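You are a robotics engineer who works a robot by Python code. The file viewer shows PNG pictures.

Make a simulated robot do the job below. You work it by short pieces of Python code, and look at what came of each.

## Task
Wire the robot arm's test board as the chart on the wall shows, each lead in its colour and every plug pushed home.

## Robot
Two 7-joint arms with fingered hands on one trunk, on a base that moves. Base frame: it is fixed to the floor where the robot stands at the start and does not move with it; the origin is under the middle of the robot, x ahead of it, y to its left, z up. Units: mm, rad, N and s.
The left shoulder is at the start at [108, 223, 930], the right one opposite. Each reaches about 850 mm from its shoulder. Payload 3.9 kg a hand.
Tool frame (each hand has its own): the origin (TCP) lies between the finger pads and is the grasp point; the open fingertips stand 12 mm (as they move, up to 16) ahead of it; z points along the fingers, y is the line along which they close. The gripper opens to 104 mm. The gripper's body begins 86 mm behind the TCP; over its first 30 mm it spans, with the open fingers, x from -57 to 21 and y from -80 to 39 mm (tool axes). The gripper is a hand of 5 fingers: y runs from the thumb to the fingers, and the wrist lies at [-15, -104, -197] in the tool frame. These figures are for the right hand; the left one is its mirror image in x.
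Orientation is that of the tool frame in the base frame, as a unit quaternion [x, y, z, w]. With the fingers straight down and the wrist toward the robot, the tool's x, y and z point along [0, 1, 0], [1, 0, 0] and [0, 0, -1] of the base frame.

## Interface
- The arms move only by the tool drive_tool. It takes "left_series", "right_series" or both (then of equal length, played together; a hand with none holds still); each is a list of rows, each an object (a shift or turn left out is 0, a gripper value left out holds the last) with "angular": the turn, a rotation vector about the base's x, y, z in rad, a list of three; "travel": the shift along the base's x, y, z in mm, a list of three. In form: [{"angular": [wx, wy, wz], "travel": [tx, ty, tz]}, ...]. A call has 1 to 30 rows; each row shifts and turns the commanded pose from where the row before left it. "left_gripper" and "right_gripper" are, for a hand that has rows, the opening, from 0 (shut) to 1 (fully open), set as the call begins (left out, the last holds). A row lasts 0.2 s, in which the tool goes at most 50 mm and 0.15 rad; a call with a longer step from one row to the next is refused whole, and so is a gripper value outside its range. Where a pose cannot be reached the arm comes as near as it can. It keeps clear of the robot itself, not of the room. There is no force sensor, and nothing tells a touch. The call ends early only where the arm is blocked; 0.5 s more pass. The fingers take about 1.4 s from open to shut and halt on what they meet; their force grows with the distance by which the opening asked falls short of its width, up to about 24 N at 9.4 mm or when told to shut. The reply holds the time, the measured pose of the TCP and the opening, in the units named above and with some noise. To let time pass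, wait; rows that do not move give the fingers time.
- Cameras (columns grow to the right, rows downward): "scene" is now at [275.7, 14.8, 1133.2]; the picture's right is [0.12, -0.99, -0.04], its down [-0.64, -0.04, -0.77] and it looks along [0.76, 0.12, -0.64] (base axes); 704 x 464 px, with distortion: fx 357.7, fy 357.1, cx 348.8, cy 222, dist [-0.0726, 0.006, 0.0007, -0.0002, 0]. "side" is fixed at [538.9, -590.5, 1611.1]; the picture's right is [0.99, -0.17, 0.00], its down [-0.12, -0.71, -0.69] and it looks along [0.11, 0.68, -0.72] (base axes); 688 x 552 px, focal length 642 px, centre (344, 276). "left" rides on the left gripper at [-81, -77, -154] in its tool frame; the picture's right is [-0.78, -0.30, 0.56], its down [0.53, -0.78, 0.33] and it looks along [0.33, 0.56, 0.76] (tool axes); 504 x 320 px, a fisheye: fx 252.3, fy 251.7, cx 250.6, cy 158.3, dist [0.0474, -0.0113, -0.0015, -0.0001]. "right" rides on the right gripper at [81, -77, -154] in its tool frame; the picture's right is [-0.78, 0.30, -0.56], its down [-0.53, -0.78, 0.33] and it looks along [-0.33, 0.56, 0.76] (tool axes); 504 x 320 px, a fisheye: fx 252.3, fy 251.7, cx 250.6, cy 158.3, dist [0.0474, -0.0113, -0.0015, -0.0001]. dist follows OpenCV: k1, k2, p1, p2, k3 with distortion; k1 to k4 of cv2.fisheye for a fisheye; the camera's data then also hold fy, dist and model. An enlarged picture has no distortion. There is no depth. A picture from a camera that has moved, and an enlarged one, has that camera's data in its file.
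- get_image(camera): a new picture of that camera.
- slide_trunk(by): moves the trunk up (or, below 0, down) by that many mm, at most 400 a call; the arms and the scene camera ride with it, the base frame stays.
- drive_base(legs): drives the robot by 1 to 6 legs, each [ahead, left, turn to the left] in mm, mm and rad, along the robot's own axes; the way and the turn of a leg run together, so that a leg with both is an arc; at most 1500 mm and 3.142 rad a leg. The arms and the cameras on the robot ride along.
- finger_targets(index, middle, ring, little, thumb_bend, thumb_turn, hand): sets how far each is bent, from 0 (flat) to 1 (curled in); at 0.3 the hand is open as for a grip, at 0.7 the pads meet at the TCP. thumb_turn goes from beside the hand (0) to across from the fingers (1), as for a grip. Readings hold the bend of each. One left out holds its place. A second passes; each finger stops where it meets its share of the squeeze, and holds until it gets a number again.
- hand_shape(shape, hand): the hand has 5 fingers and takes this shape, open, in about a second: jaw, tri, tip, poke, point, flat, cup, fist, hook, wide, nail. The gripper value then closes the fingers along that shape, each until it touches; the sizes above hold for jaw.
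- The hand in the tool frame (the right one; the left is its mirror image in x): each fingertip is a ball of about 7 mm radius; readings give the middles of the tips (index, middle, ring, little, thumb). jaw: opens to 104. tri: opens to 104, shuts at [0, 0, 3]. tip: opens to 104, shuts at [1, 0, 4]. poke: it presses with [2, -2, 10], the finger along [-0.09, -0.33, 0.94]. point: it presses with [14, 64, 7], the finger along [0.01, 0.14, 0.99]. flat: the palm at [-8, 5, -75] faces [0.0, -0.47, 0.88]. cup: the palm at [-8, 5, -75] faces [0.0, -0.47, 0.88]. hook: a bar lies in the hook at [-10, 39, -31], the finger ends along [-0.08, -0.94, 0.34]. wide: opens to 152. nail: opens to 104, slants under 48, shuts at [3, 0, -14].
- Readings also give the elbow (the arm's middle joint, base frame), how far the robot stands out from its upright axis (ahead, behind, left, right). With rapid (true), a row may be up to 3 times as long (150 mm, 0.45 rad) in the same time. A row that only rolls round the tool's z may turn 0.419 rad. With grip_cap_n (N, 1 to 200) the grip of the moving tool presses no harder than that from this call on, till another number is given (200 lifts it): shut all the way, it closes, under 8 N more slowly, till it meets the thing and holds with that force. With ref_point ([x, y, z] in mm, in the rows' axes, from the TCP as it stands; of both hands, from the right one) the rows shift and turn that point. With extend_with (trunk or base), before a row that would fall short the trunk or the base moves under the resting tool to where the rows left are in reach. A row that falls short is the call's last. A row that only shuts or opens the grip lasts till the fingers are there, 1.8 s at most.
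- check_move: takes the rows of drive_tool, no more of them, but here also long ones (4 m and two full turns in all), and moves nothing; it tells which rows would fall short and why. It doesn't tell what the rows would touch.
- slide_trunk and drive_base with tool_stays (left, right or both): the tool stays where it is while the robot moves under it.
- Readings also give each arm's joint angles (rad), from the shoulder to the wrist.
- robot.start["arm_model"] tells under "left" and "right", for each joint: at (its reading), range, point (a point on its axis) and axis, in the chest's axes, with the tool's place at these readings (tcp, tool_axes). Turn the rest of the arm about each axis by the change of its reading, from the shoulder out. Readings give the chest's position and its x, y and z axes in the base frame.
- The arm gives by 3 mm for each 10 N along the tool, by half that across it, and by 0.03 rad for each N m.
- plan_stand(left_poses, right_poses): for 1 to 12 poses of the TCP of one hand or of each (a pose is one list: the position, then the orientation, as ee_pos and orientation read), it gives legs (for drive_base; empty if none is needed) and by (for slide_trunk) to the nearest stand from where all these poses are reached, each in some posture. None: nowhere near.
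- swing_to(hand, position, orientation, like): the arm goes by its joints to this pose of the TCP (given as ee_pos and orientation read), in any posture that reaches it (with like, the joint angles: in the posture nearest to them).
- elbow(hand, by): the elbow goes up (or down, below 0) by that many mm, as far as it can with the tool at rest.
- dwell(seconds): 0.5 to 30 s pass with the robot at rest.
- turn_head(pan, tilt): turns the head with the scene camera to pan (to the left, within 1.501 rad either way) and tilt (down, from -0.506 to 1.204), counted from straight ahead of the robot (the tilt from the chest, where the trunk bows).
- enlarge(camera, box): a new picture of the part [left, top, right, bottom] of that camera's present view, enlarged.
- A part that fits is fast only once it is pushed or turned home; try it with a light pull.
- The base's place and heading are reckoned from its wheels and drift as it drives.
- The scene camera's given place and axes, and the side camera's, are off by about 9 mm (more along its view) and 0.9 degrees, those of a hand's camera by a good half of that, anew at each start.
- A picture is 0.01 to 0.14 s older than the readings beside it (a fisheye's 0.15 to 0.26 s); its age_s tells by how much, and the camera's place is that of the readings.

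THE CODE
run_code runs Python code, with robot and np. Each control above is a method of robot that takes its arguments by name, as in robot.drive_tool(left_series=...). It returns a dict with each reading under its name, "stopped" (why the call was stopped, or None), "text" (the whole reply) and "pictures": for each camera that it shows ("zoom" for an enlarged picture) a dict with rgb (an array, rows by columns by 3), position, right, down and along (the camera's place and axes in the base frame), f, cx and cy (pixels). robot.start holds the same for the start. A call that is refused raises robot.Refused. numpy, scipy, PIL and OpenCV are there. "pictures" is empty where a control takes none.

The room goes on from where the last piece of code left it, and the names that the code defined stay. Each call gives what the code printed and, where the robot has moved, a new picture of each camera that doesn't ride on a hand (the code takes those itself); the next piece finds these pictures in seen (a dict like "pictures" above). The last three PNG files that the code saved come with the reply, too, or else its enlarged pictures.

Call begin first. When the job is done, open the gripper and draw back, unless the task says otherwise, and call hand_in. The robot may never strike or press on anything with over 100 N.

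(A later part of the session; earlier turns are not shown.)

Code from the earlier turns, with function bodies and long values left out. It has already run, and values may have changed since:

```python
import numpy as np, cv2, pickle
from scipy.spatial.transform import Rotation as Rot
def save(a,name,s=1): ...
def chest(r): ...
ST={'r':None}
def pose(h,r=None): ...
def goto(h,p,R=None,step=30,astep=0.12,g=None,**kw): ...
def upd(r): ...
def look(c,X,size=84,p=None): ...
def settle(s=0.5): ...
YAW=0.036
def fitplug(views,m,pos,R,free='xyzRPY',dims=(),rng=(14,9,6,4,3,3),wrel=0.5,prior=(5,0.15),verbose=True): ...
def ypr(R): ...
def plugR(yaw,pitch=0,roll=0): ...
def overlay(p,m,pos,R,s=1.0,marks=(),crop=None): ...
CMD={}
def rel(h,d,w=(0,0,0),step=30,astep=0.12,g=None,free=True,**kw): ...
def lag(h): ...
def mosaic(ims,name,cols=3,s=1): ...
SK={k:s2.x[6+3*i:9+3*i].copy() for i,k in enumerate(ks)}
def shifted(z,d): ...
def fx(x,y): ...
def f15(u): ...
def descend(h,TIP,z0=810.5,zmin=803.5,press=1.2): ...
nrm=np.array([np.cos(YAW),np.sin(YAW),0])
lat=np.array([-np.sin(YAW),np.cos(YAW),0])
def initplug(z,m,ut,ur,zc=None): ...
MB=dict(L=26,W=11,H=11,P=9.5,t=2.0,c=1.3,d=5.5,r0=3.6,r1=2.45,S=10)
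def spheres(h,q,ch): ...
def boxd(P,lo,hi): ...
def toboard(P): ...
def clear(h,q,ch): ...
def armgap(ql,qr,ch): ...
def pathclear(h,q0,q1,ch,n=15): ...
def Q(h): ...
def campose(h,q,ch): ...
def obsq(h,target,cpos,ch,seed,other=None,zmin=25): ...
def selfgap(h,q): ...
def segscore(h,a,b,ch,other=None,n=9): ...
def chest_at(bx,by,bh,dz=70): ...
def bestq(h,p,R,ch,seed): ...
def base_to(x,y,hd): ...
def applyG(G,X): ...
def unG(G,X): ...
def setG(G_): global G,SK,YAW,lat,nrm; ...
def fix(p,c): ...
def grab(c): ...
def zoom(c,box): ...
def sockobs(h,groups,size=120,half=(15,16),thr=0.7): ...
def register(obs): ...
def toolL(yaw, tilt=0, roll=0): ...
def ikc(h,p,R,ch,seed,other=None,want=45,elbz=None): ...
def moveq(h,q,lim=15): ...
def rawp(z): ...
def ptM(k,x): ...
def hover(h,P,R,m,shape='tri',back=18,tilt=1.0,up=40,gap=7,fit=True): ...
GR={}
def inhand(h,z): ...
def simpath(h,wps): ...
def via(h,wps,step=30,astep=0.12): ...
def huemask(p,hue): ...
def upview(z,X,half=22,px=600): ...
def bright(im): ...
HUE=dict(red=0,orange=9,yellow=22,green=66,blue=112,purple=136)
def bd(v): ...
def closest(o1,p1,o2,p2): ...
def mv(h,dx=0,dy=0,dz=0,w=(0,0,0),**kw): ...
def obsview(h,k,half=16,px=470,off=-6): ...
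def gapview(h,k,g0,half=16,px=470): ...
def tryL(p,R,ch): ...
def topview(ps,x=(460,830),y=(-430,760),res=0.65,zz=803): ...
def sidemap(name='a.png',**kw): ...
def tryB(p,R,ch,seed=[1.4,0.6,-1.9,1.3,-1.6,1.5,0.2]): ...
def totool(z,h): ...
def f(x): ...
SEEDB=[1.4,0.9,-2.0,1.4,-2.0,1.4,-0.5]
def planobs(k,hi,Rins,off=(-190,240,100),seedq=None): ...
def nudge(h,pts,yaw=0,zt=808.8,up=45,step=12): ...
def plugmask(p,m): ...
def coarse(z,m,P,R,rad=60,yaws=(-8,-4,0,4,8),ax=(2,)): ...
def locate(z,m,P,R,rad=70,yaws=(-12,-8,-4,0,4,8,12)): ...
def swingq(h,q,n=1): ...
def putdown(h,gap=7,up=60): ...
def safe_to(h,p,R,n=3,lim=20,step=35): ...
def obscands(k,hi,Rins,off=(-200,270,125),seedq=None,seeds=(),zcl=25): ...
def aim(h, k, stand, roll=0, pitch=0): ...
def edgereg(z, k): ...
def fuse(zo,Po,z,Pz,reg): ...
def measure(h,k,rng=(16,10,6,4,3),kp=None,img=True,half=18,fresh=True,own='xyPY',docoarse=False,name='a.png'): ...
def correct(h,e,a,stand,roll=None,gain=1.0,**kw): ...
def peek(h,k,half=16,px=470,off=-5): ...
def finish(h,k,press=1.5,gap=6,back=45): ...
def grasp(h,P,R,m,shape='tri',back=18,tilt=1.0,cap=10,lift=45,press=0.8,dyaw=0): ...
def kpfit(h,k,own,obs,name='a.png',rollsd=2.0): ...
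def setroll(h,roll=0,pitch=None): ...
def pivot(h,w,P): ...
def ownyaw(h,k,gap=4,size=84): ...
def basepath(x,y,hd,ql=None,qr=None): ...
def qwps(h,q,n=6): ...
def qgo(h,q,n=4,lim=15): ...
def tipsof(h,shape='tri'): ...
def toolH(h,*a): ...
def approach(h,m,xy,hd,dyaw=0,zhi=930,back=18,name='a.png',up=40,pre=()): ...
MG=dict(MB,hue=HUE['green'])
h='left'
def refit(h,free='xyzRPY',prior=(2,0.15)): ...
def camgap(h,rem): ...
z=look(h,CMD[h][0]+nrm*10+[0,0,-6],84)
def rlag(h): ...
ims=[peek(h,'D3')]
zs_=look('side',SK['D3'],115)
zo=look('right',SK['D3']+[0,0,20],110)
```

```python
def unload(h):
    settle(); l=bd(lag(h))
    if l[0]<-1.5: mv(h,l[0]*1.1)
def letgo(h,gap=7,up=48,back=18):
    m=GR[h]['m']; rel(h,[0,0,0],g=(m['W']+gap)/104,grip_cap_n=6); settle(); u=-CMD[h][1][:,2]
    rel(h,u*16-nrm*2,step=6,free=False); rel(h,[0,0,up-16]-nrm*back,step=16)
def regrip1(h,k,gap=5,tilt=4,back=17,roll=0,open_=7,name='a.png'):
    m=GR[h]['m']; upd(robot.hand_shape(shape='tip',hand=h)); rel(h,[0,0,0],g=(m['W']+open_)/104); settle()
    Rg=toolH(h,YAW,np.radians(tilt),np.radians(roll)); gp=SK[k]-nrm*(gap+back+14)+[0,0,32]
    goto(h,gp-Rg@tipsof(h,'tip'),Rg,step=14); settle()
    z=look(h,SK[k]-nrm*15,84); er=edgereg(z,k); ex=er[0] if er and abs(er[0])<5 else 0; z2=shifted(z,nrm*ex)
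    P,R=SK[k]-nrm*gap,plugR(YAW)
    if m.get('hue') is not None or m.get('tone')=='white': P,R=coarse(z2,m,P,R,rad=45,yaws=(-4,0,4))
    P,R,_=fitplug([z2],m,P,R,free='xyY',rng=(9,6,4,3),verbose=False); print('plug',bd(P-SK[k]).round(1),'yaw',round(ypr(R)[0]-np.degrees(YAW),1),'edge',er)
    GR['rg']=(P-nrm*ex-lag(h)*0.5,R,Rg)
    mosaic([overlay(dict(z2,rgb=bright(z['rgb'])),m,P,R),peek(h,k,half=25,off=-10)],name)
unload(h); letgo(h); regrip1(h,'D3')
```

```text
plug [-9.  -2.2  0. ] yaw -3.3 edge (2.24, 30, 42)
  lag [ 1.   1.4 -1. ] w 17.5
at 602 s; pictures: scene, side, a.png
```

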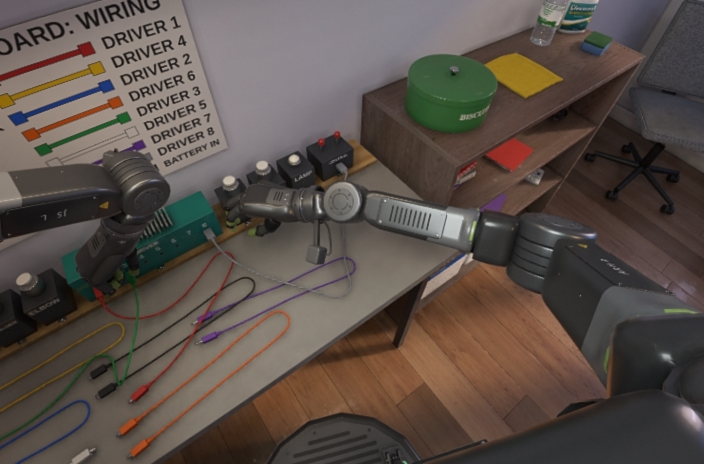

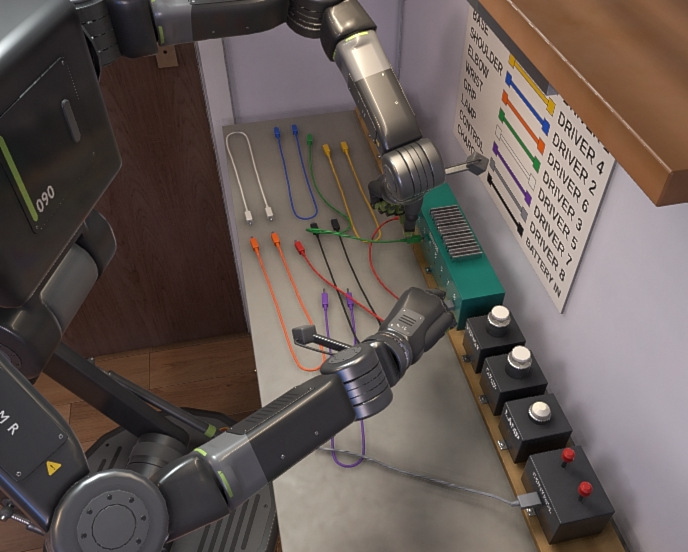

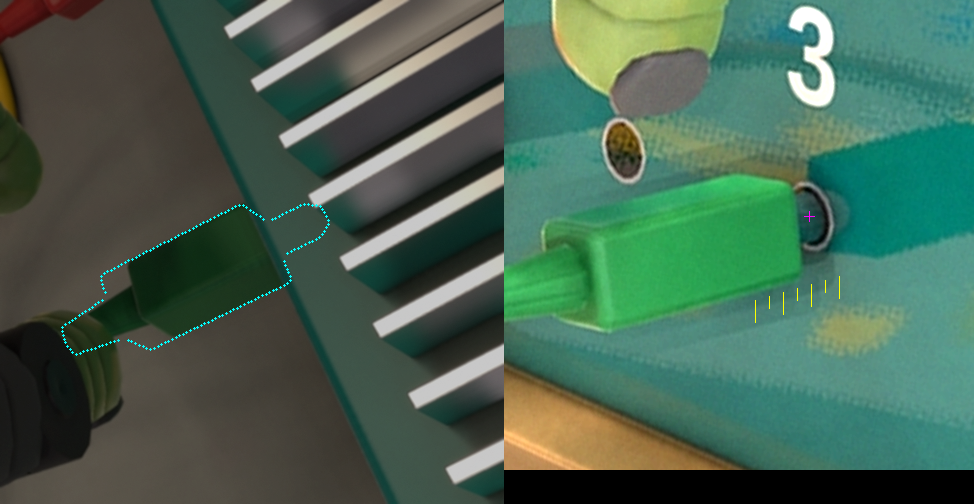

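```python
def regrip2(h,k,gap=5,back=17,cap=20,dz=0.5,y=None):
    P,R,Rg=GR['rg']; y=bd(P-SK[k])[1] if y is None else y; ex=GR.get('ex',0)
    gp=SK[k]-nrm*(gap+back)+lat*y+[0,0,dz]; T=Rg@tipsof(h,'tip')
    goto(h,gp+[0,0,22]-T,Rg,step=12); goto(h,gp-T,Rg,step=7); rel(h,[0,0,0],g=0.0,grip_cap_n=cap)
regrip2(h,'D3',gap=5.5+2,y=-2); ims=[peek(h,'D3')]
mv(h,3); ims.append(peek(h,'D3'))
mv(h,2.5); ims.append(peek(h,'D3'))
mv(h,2); ims.append(peek(h,'D3'))
mosaic(ims,'a.png',cols=4)
```

```text
lag [-0.1  0.5  0.1] w 5.4
  lag [-2.3  0.7 -1.6] w 5.3
  lag [-4.8  0.9 -0.7] w 5.5
  lag [-6.3  0.3 -1.1] w 5.5
at 609 s; pictures: scene, side, a.png
```

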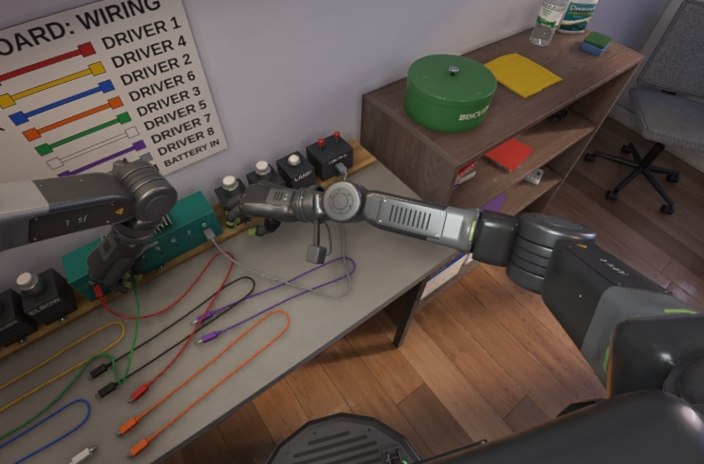

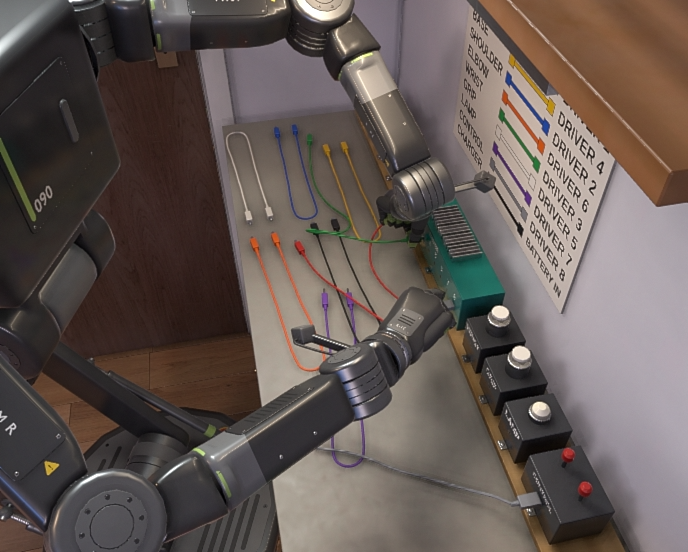

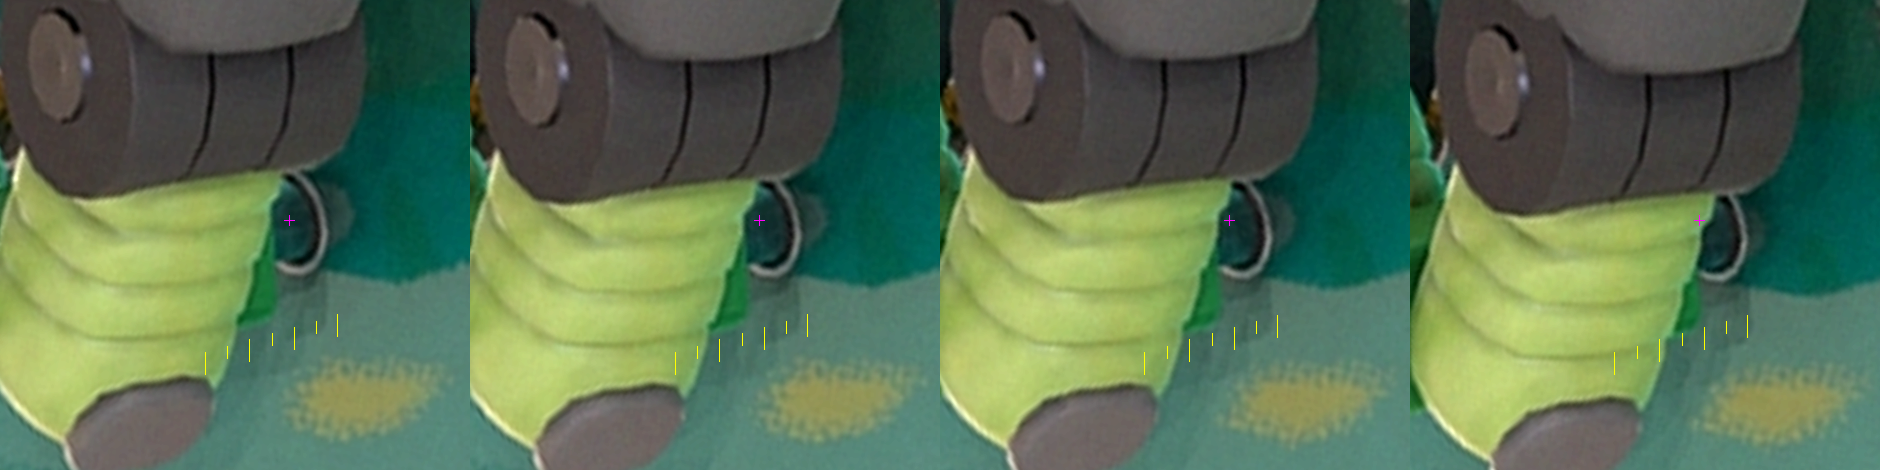

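```python
mv(h,-3.0,0,1.5); ims=[peek(h,'D3')]
mv(h,0,-1.2,0); ims.append(peek(h,'D3'))
mv(h,1.5,0,0.7); ims.append(peek(h,'D3'))
zs_=look('side',SK['D3'],115); ims.append(bright(upview(zs_,SK['D3']-nrm*15+[0,0,0],28,470)['rgb']))
mosaic(ims,'a.png',cols=4)
```

```text
lag [-3.9  0.4 -1.3] w 5.5
  lag [-3.8  1.3 -1.3] w 5.5
  lag [-4.5 -0.1  0. ] w 5.5
at 612 s; pictures: scene, side, a.png
```

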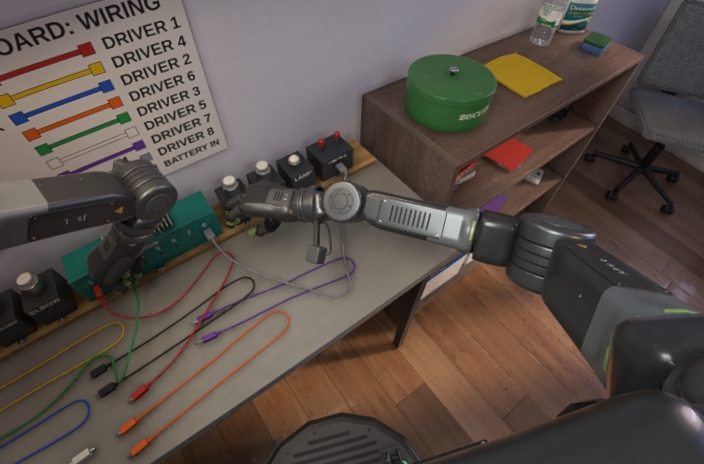

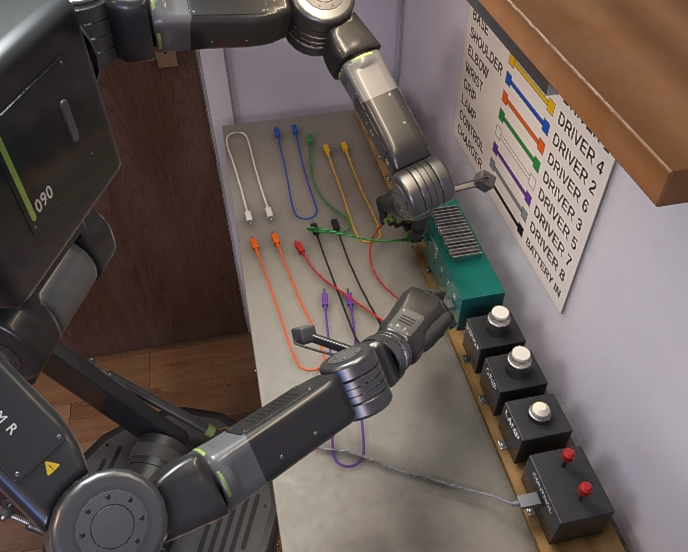

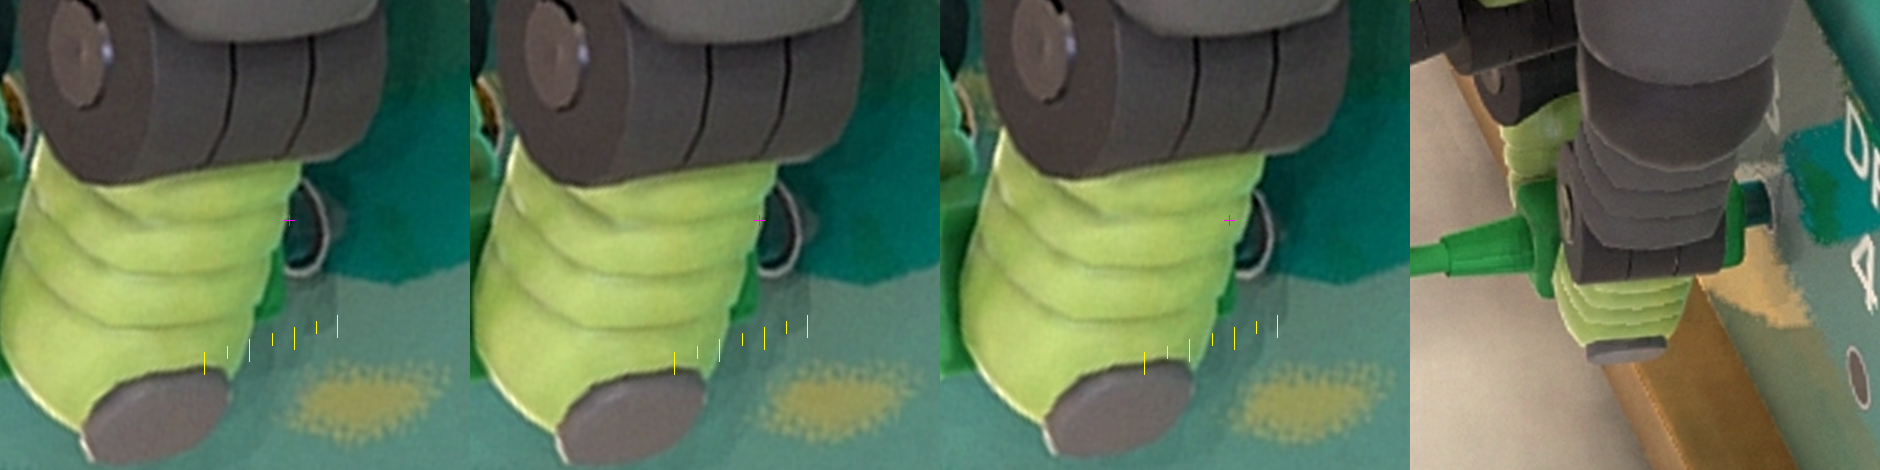

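```python
mv(h,1.5,0,0.3,g=0.0,grip_cap_n=24); ims=[peek(h,'D3')]
mv(h,1.5,0,0); ims.append(peek(h,'D3'))
zs_=look('side',SK['D3'],115); ims.append(bright(upview(zs_,SK['D3']-nrm*15+[0,0,0],28,470)['rgb']))
mosaic(ims,'a.png',cols=4)
```

```text
lag [-4.1 -0.1 -0.7] w 5.1
  lag [-3.8  0.1 -1.4] w 5.1
at 614 s; pictures: scene, side, a.png
```

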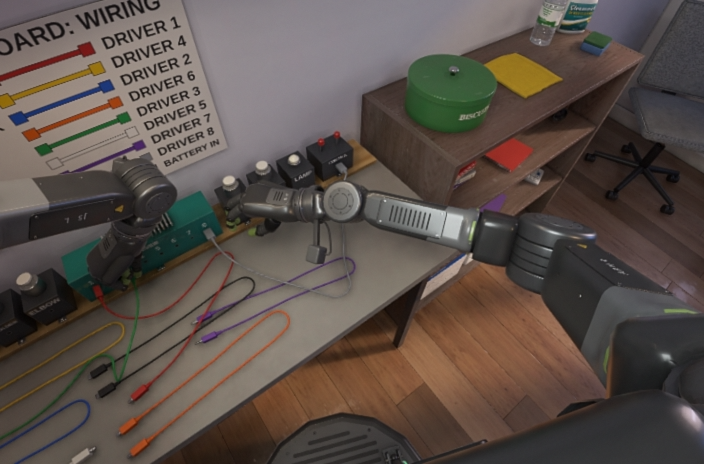

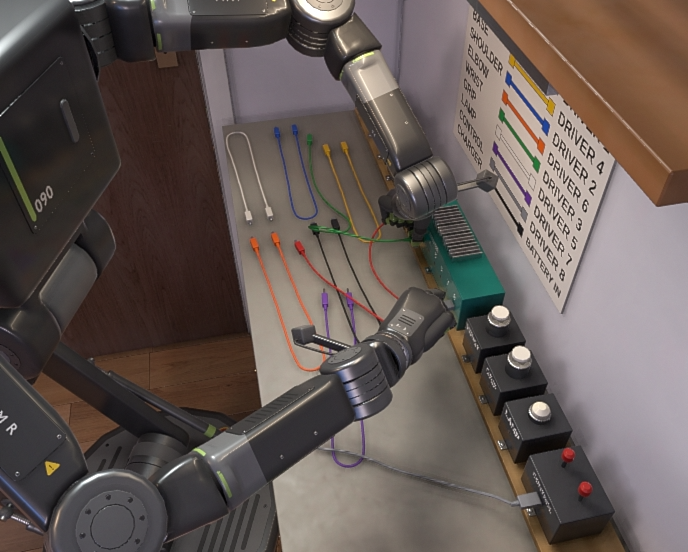

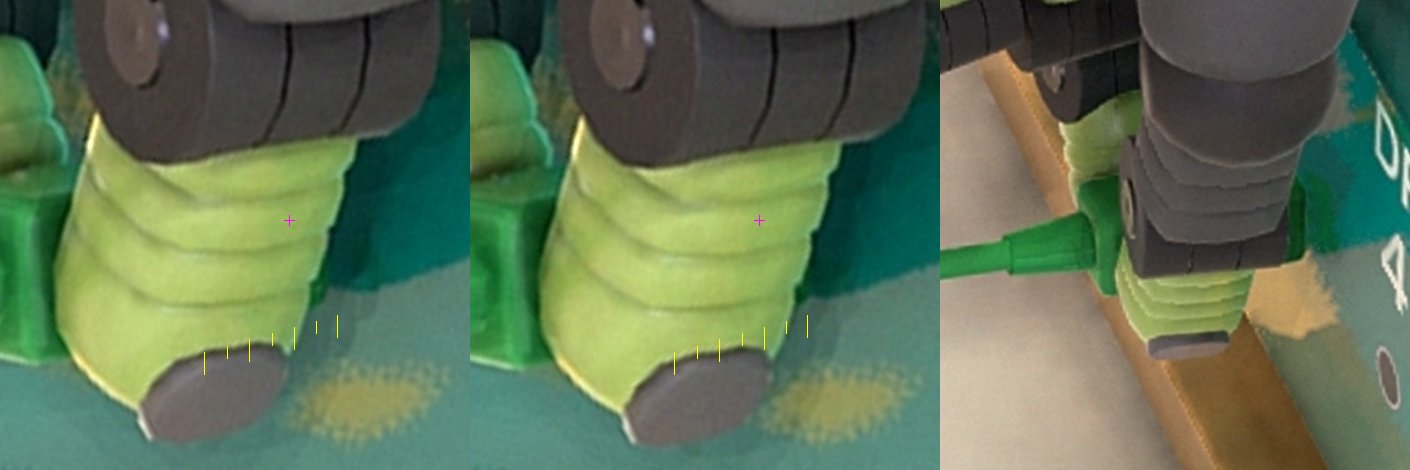

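```python
finish(h,'D3',press=1.5)
```

```text
lag [-5.1  0.  -1.2] w 5.1
  lag [ 0.6 -0.5 -2.3] w 5.0
  lag [-1.4 -0.3  0.2] w 15.8
at 622 s; pictures: scene, side, a.png
```

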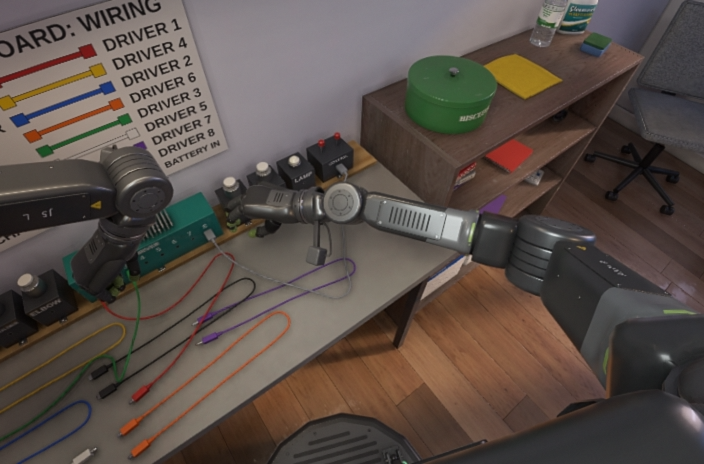

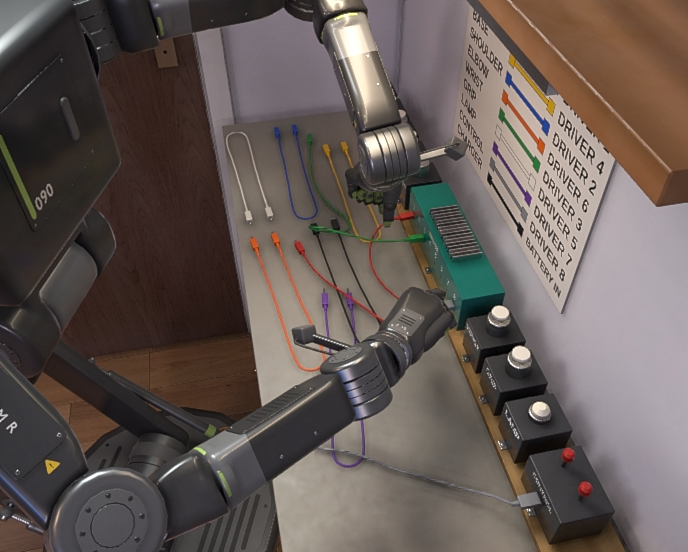

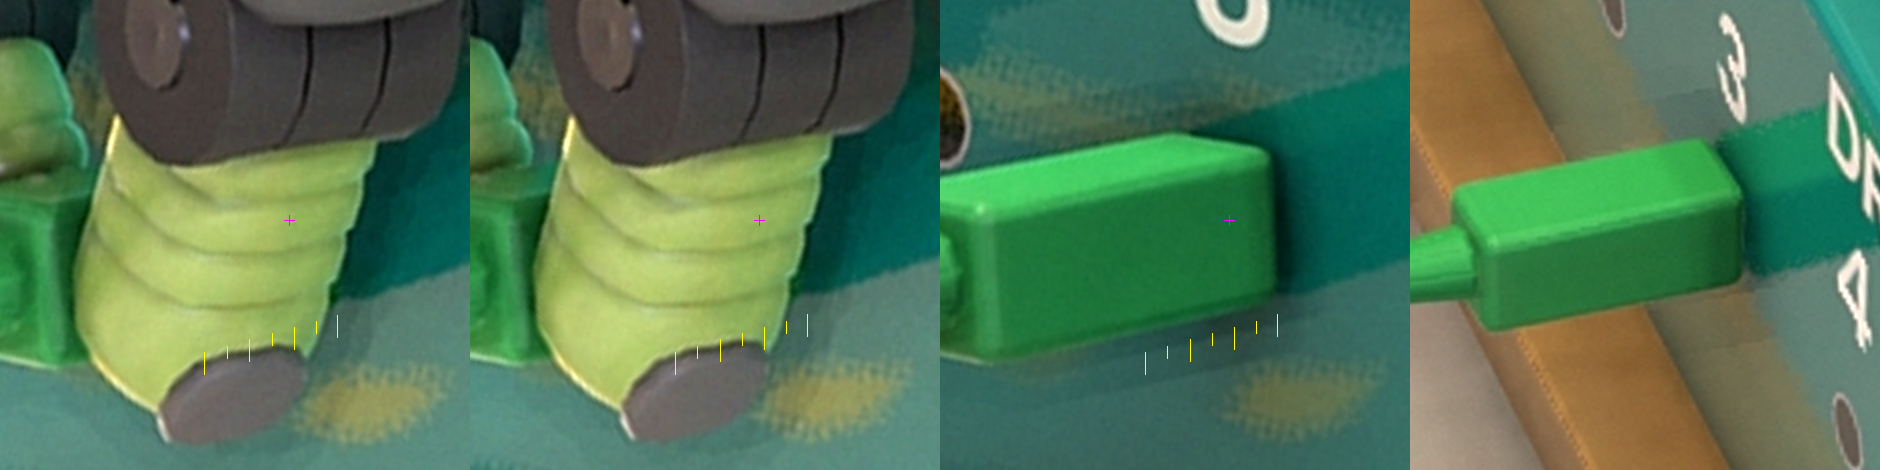

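```python
mv(h,-30,0,40); upd(robot.hand_shape(shape='tri',hand=h)); rel(h,[0,0,0],g=18/104,grip_cap_n=10)
ch=chest(ST['r'])
for p_ in ([690,-60,812],[690,-40,812],[700,-80,812],[560,60,812]):
    for hd in (-20,0,20,45): print(p_,hd,tryB(p_,toolL(np.radians(hd),0.07),ch,SEEDB))
wps=[(np.array([650,480,960.]),toolL(np.radians(70),0.07))]
if simpath(h,wps): via(h,wps,step=40)
sidemap('a.png')
```

```text
[690, -60, 812] -20 e0 m0.22 (119, 'table') [1.3, -0.2, -2.0, 0.9, -1.8, 1.7, -0.4]
[690, -60, 812] 0 e0 m0.11 (118, 'boxes') [1.3, -0.3, -2.0, 0.6, -1.7, 1.7, -0.3]
[690, -60, 812] 20 e8 m0.01 (102, 'boxes') [1.2, -0.4, -1.6, 0.2, -2.0, 1.8, -0.2]
[690, -60, 812] 45 e22 m0.03 (88, 'boxes') [1.2, -0.4, -1.7, 0.1, -1.6, 1.8, 0.1]
[690, -40, 812] -20 e0 m0.29 (119, 'table') [1.3, -0.1, -2.0, 1.0, -1.8, 1.7, -0.3]
[690, -40, 812] 0 e0 m0.20 (118, 'boxes') [1.3, -0.2, -2.0, 0.7, -1.7, 1.7, -0.2]
[690, -40, 812] 20 e0 m0.09 (95, 'boxes') [1.2, -0.3, -2.0, 0.4, -1.5, 1.8, -0.1]
[690, -40, 812] 45 e12 m0.05 (79, 'boxes') [1.2, -0.3, -1.9, 0.1, -1.4, 1.8, 0.1]
[700, -80, 812] -20 e0 m0.13 (119, 'table') [1.3, -0.3, -2.0, 0.7, -1.9, 1.7, -0.5]
[700, -80, 812] 0 e7 m0.01 (114, 'boxes') [1.2, -0.4, -1.6, 0.3, -2.2, 1.8, -0.4]
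[700, -80, 812] 20 e25 m0.01 (106, 'boxes') [1.2, -0.4, -1.6, 0.2, -2.0, 1.8, -0.2]
[700, -80, 812] 45 e39 m0.02 (94, 'boxes') [1.2, -0.4, -1.6, 0.1, -1.7, 1.8, 0.1]
[560, 60, 812] -20 e0 m0.35 (119, 'table') [1.4, 0.1, -2.2, 1.8, -1.8, 1.7, 0.2]
[560, 60, 812] 0 e0 m0.37 (119, 'table') [1.4, 0.1, -2.1, 1.6, -1.6, 1.6, 0.4]
[560, 60, 812] 20 e0 m0.41 (119, 'table') [1.4, 0.1, -2.1, 1.5, -1.4, 1.6, 0.6]
[560, 60, 812] 45 e0 m0.48 (119, 'table') [1.4, 0.2, -2.0, 1.5, -1.3, 1.5, 0.8]
[(190, (76, 'shelf'), np.float64(0.1))] [ 1.83  1.41 -2.1   1.71 -1.45  1.92  0.31] ['every row is in reach']
at 628 s; pictures: scene, side, a.png
```

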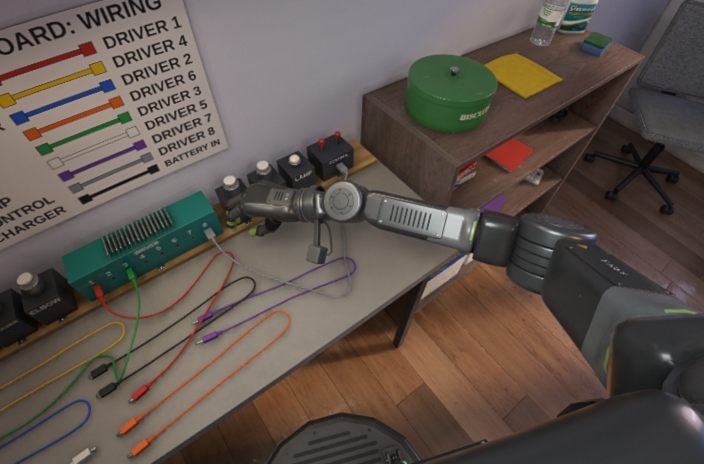

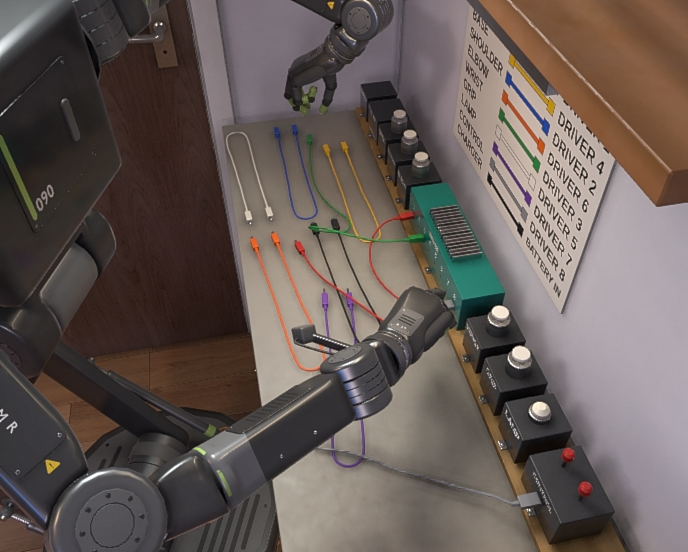

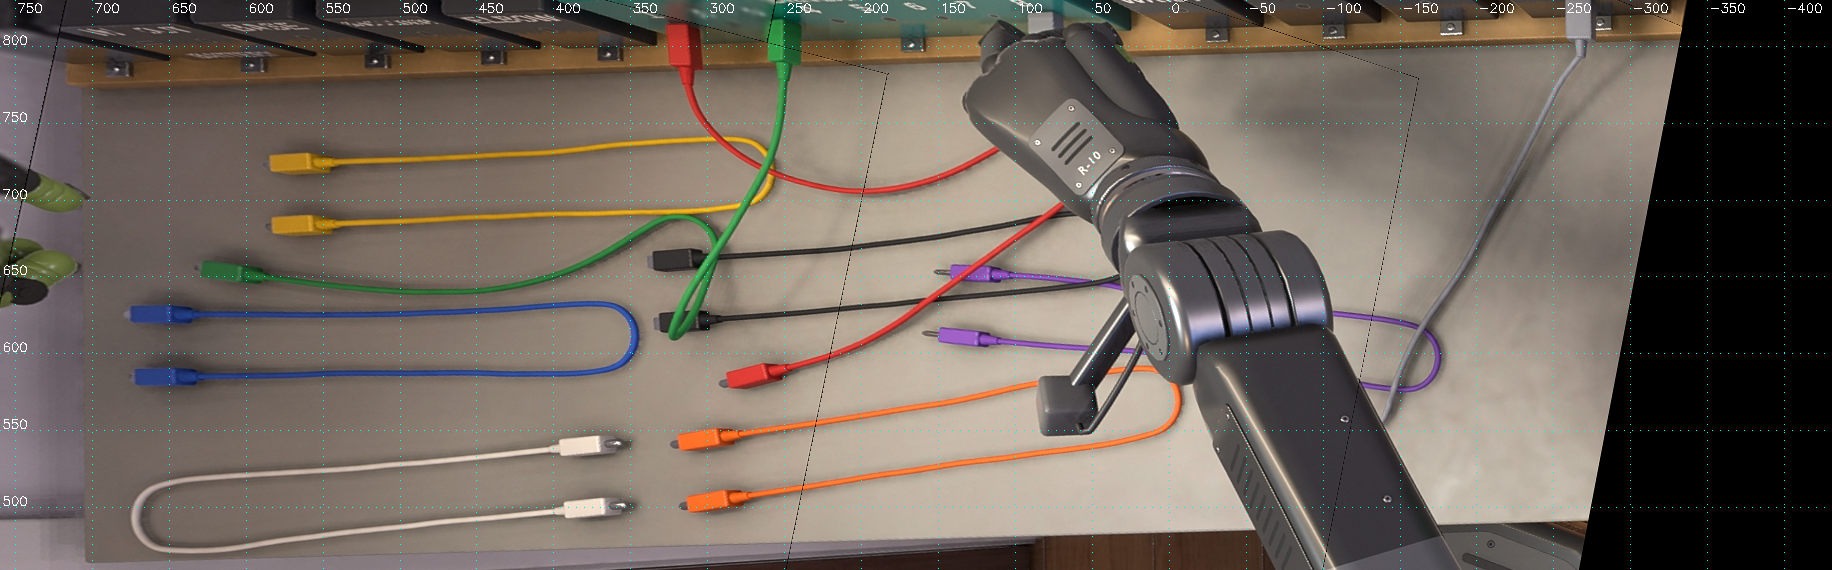

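```python
OBS_D3=[CMD['right'][0].copy(),CMD['right'][1].copy()]
pR,RR=OBS_D3; wps=[(pR+[-50,-30,70],RR),(np.array([560,-290,1000.]),Rot.from_euler('z',-0.5).as_matrix()@RR)]
if simpath('right',wps): via('right',wps,step=40)
P1,R1=approach(h,MG,(654,624),87)
```

```text
[(410, (101, 'boxes'), np.float64(0.1)), (457, (139, 'tin'), np.float64(0.0))] [ 0.43  1.41 -0.79  2.12  0.78 -0.09  0.45] ['every row is in reach']
[(594, (39, 'left'), np.float64(0.0)), (592, (39, 'left'), np.float64(0.0))] [ 1.53  1.36 -2.21  1.11 -1.28  1.61 -0.03] ['every row is in reach']
fit n 83 inl 0.85 pos [654.73 614.86 804.5 ] ypr [82.68 -0.    0.  ] {}
[ 1.48  1.37 -2.15  1.12 -1.3   1.61 -0.02] (np.float64(30.010310057407423), 'table')
at 635 s; pictures: scene, side, a.png
```

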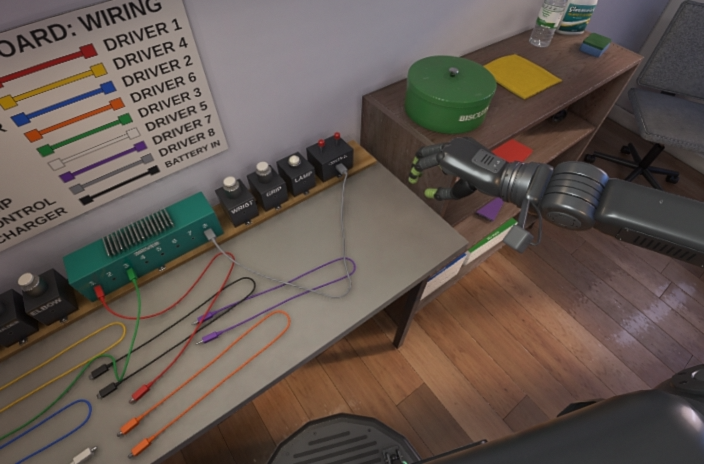

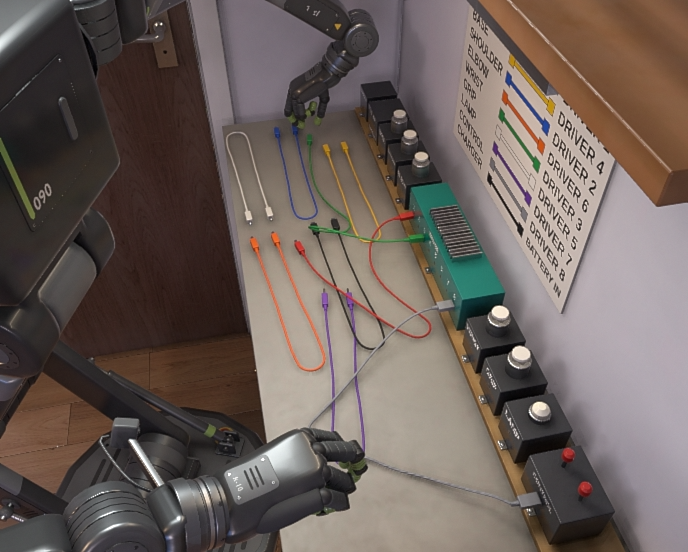

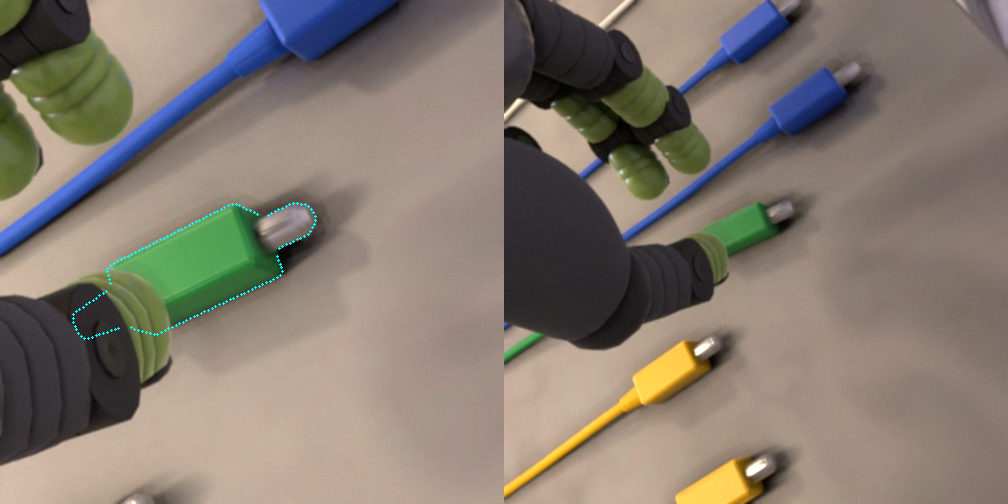

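```python
ims=grasp(h,P1,R1,MG,back=18,tilt=4,cap=8); mosaic(ims,'a.png')
Rp=toolL(np.radians(-15),np.radians(4))
wps=[(np.array([640,560,950.]),toolL(np.radians(75),0.07)),(np.array([640,380,1000.]),toolL(np.radians(45),0.2)),(np.array([670,170,990.]),toolL(np.radians(10),0.2)),(np.array([700,-20,920.]),Rp),(np.array([708,-50,870.]),Rp)]
print(simpath(h,wps+[(np.array([708,-50,812.]),Rp)]))
```

```text
descend [(809.0, 0.1), (807.5, 1.3), (806.0, 2.9)] contact 808.8499999999999
fit n 70 inl 0.99 pos [659.32 613.69 804.5 ] ypr [73.15 -0.    0.  ] {}
width 6.5
[(593, (75, 'left'), np.float64(0.0)), (507, (82, 'left'), np.float64(0.0)), (302, (52, 'shelf'), np.float64(0.0)), (129, (61, 'shelf'), np.float64(0.0)), (91, (105, 'boxes'), np.float64(0.0)), (88, (64, 'table'), np.float64(0.0))] [ 1.33 -0.2  -2.08  0.77 -1.74  1.64 -0.39] ['every row is in reach']
True
at 643 s; pictures: scene, side, a.png
```

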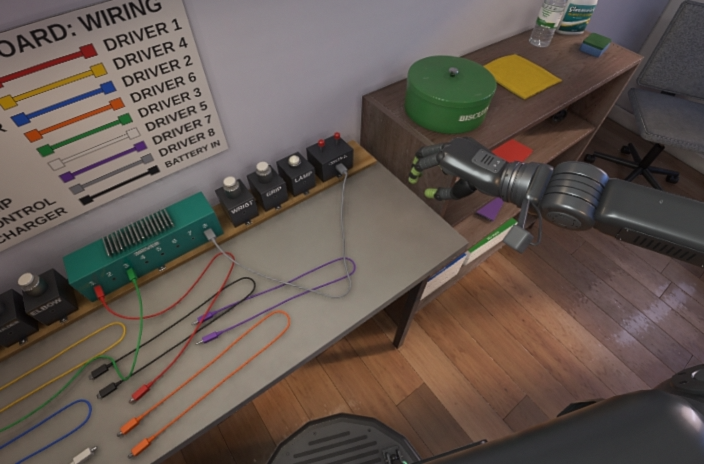

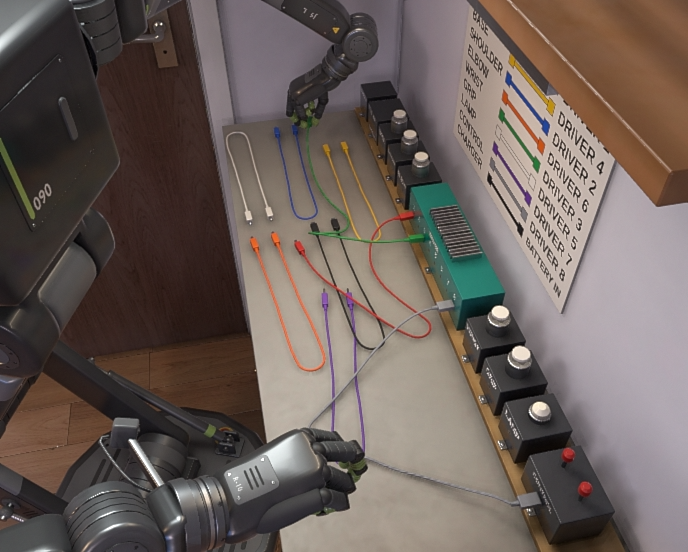

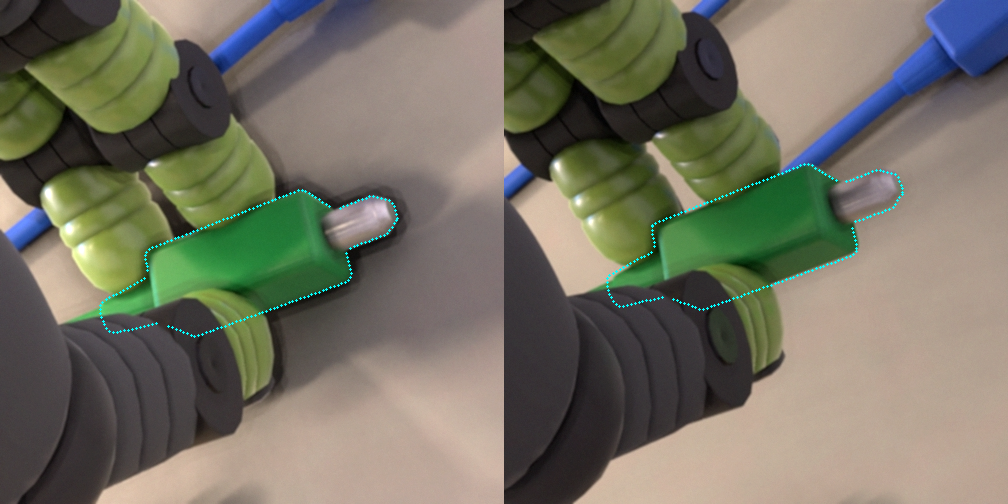

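```python
via(h,wps,step=30); settle()
z=look(h,CMD[h][0]+[0,0,-50],260); save(bright(z['rgb']),'a.png',1.5)
```

```text
at 650 s; pictures: scene, side, a.png
```

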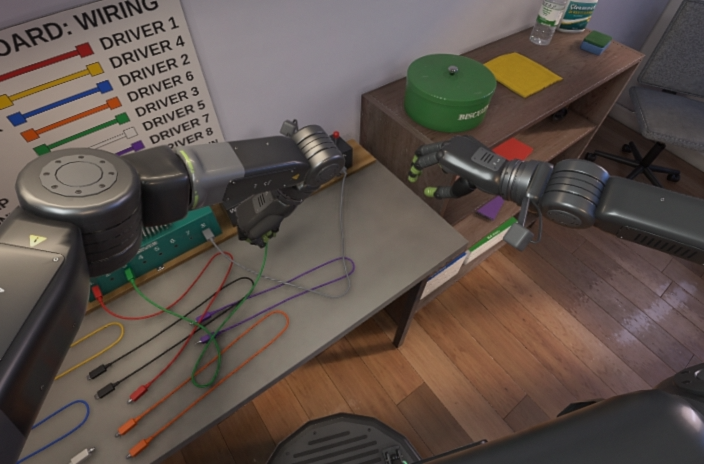

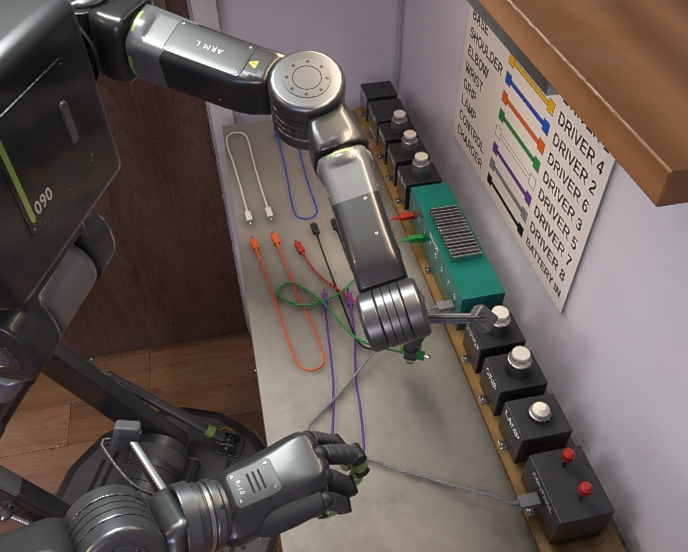

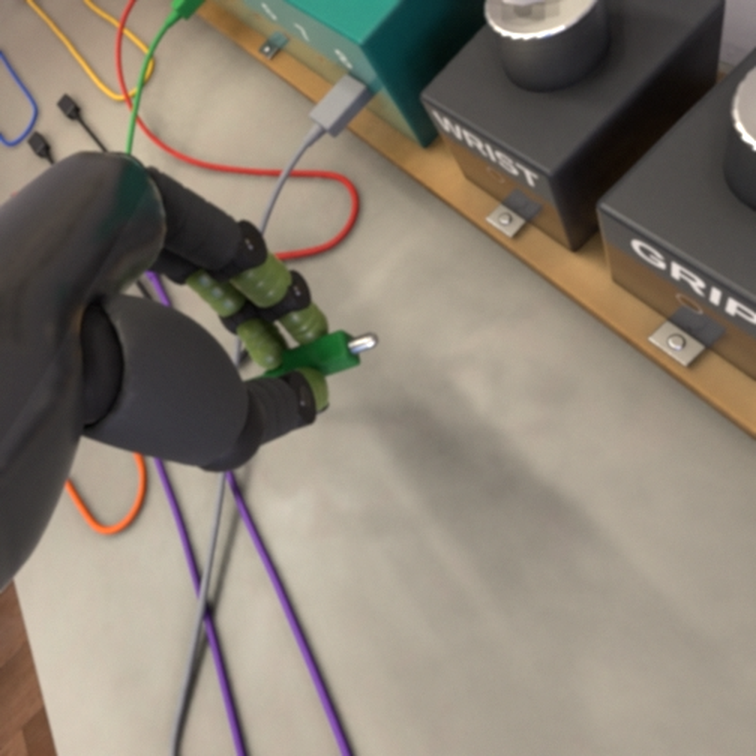

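```python
Rp=toolL(np.radians(-3),np.radians(4)); wps=[(np.array([700,-50,850.]),Rp)]
if simpath(h,wps+[(np.array([700,-50,812.]),Rp)]):
    via(h,wps,step=15); putdown(h,up=70)
    settle(); z=look(h,CMD[h][0]+[0,0,-70],200); save(bright(z['rgb']),'a.png',1.2)
```

```text
[(88, (99, 'boxes'), np.float64(0.0)), (87, (64, 'table'), np.float64(0.0))] [ 1.28 -0.22 -1.95  0.67 -1.77  1.74 -0.28] ['every row is in reach']
at 657 s; pictures: scene, side, a.png
```

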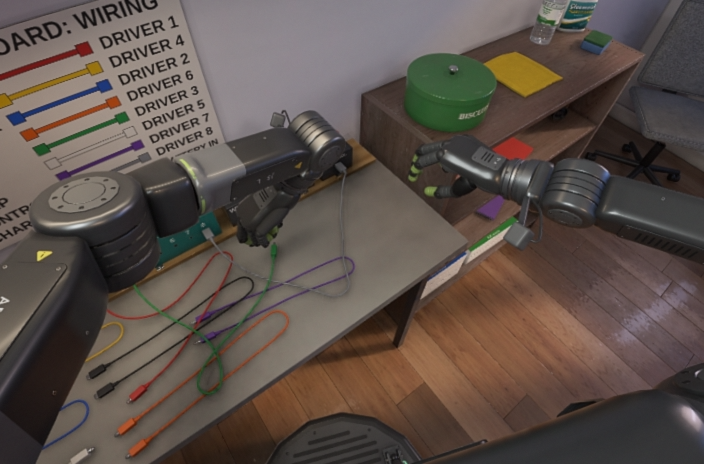

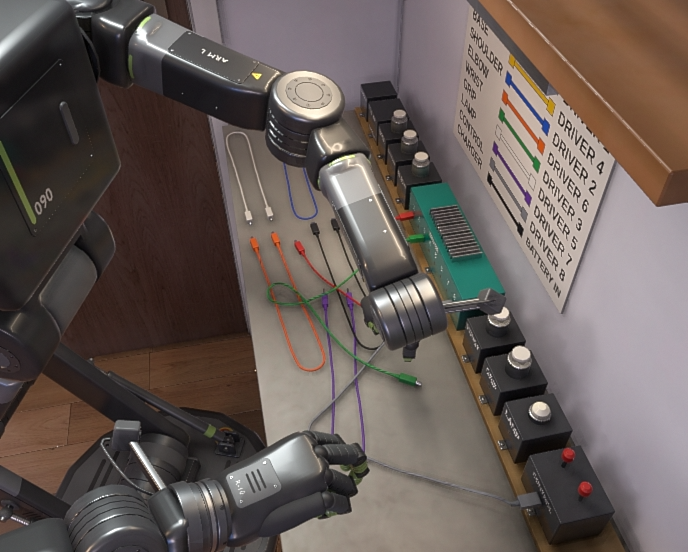

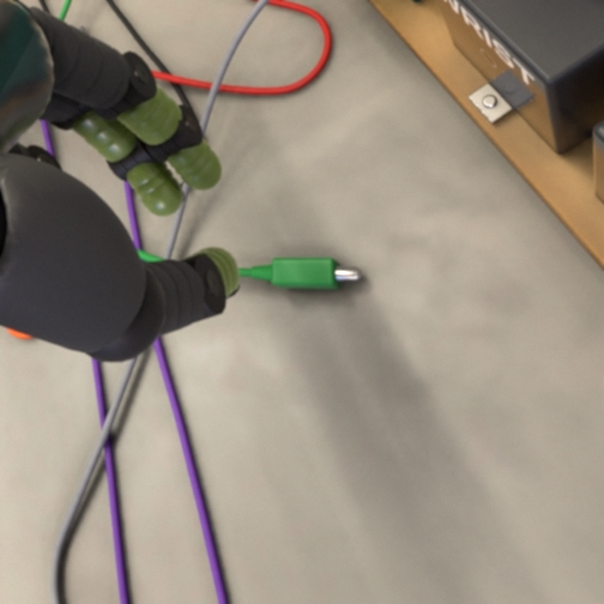

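```python
MY=dict(MB,hue=HUE['yellow'])
pre=[(np.array([680,60,950.]),toolL(0,0.1)),(np.array([680,300,960.]),toolL(np.radians(40),0.1))]
P1,R1=approach(h,MY,(726,570),93,pre=pre)
def obs_to(k,ref='D3',base=None,d=(0,0,0),yaw=0):
    p,R=base or OBS_D3; Rz=Rot.from_euler('z',yaw).as_matrix(); return SK[k]+Rz@(p-SK[ref])+np.array(d),Rz@R
p,R=obs_to('D4'); wps=[(p+[-50,-30,70],R),(p,R)]
if simpath('right',wps): via('right',wps,step=40)
```

```text
[(115, (119, 'shelf'), np.float64(0.1)), (246, (91, 'back'), np.float64(0.0)), (512, (5, 'back'), np.float64(0.0)), (568, (5, 'back'), np.float64(0.0))] [ 1.28  1.1  -1.85  0.76 -1.26  1.75  0.01] ['every row is in reach']
fit n 91 inl 0.93 pos [720.82 572.1  804.5 ] ypr [92.84 -0.    0.  ] {}
[ 1.42  1.11 -2.11  0.81 -1.12  1.69  0.02] (np.float64(8.804107015152248), 'boxes')
[(475, (147, 'tin'), np.float64(0.0)), (476, (85, 'boxes'), np.float64(0.0))] [ 0.86  0.46 -1.22  1.36  1.96 -0.35 -1.09] ['every row is in reach']
at 666 s; pictures: scene, side, a.png
```

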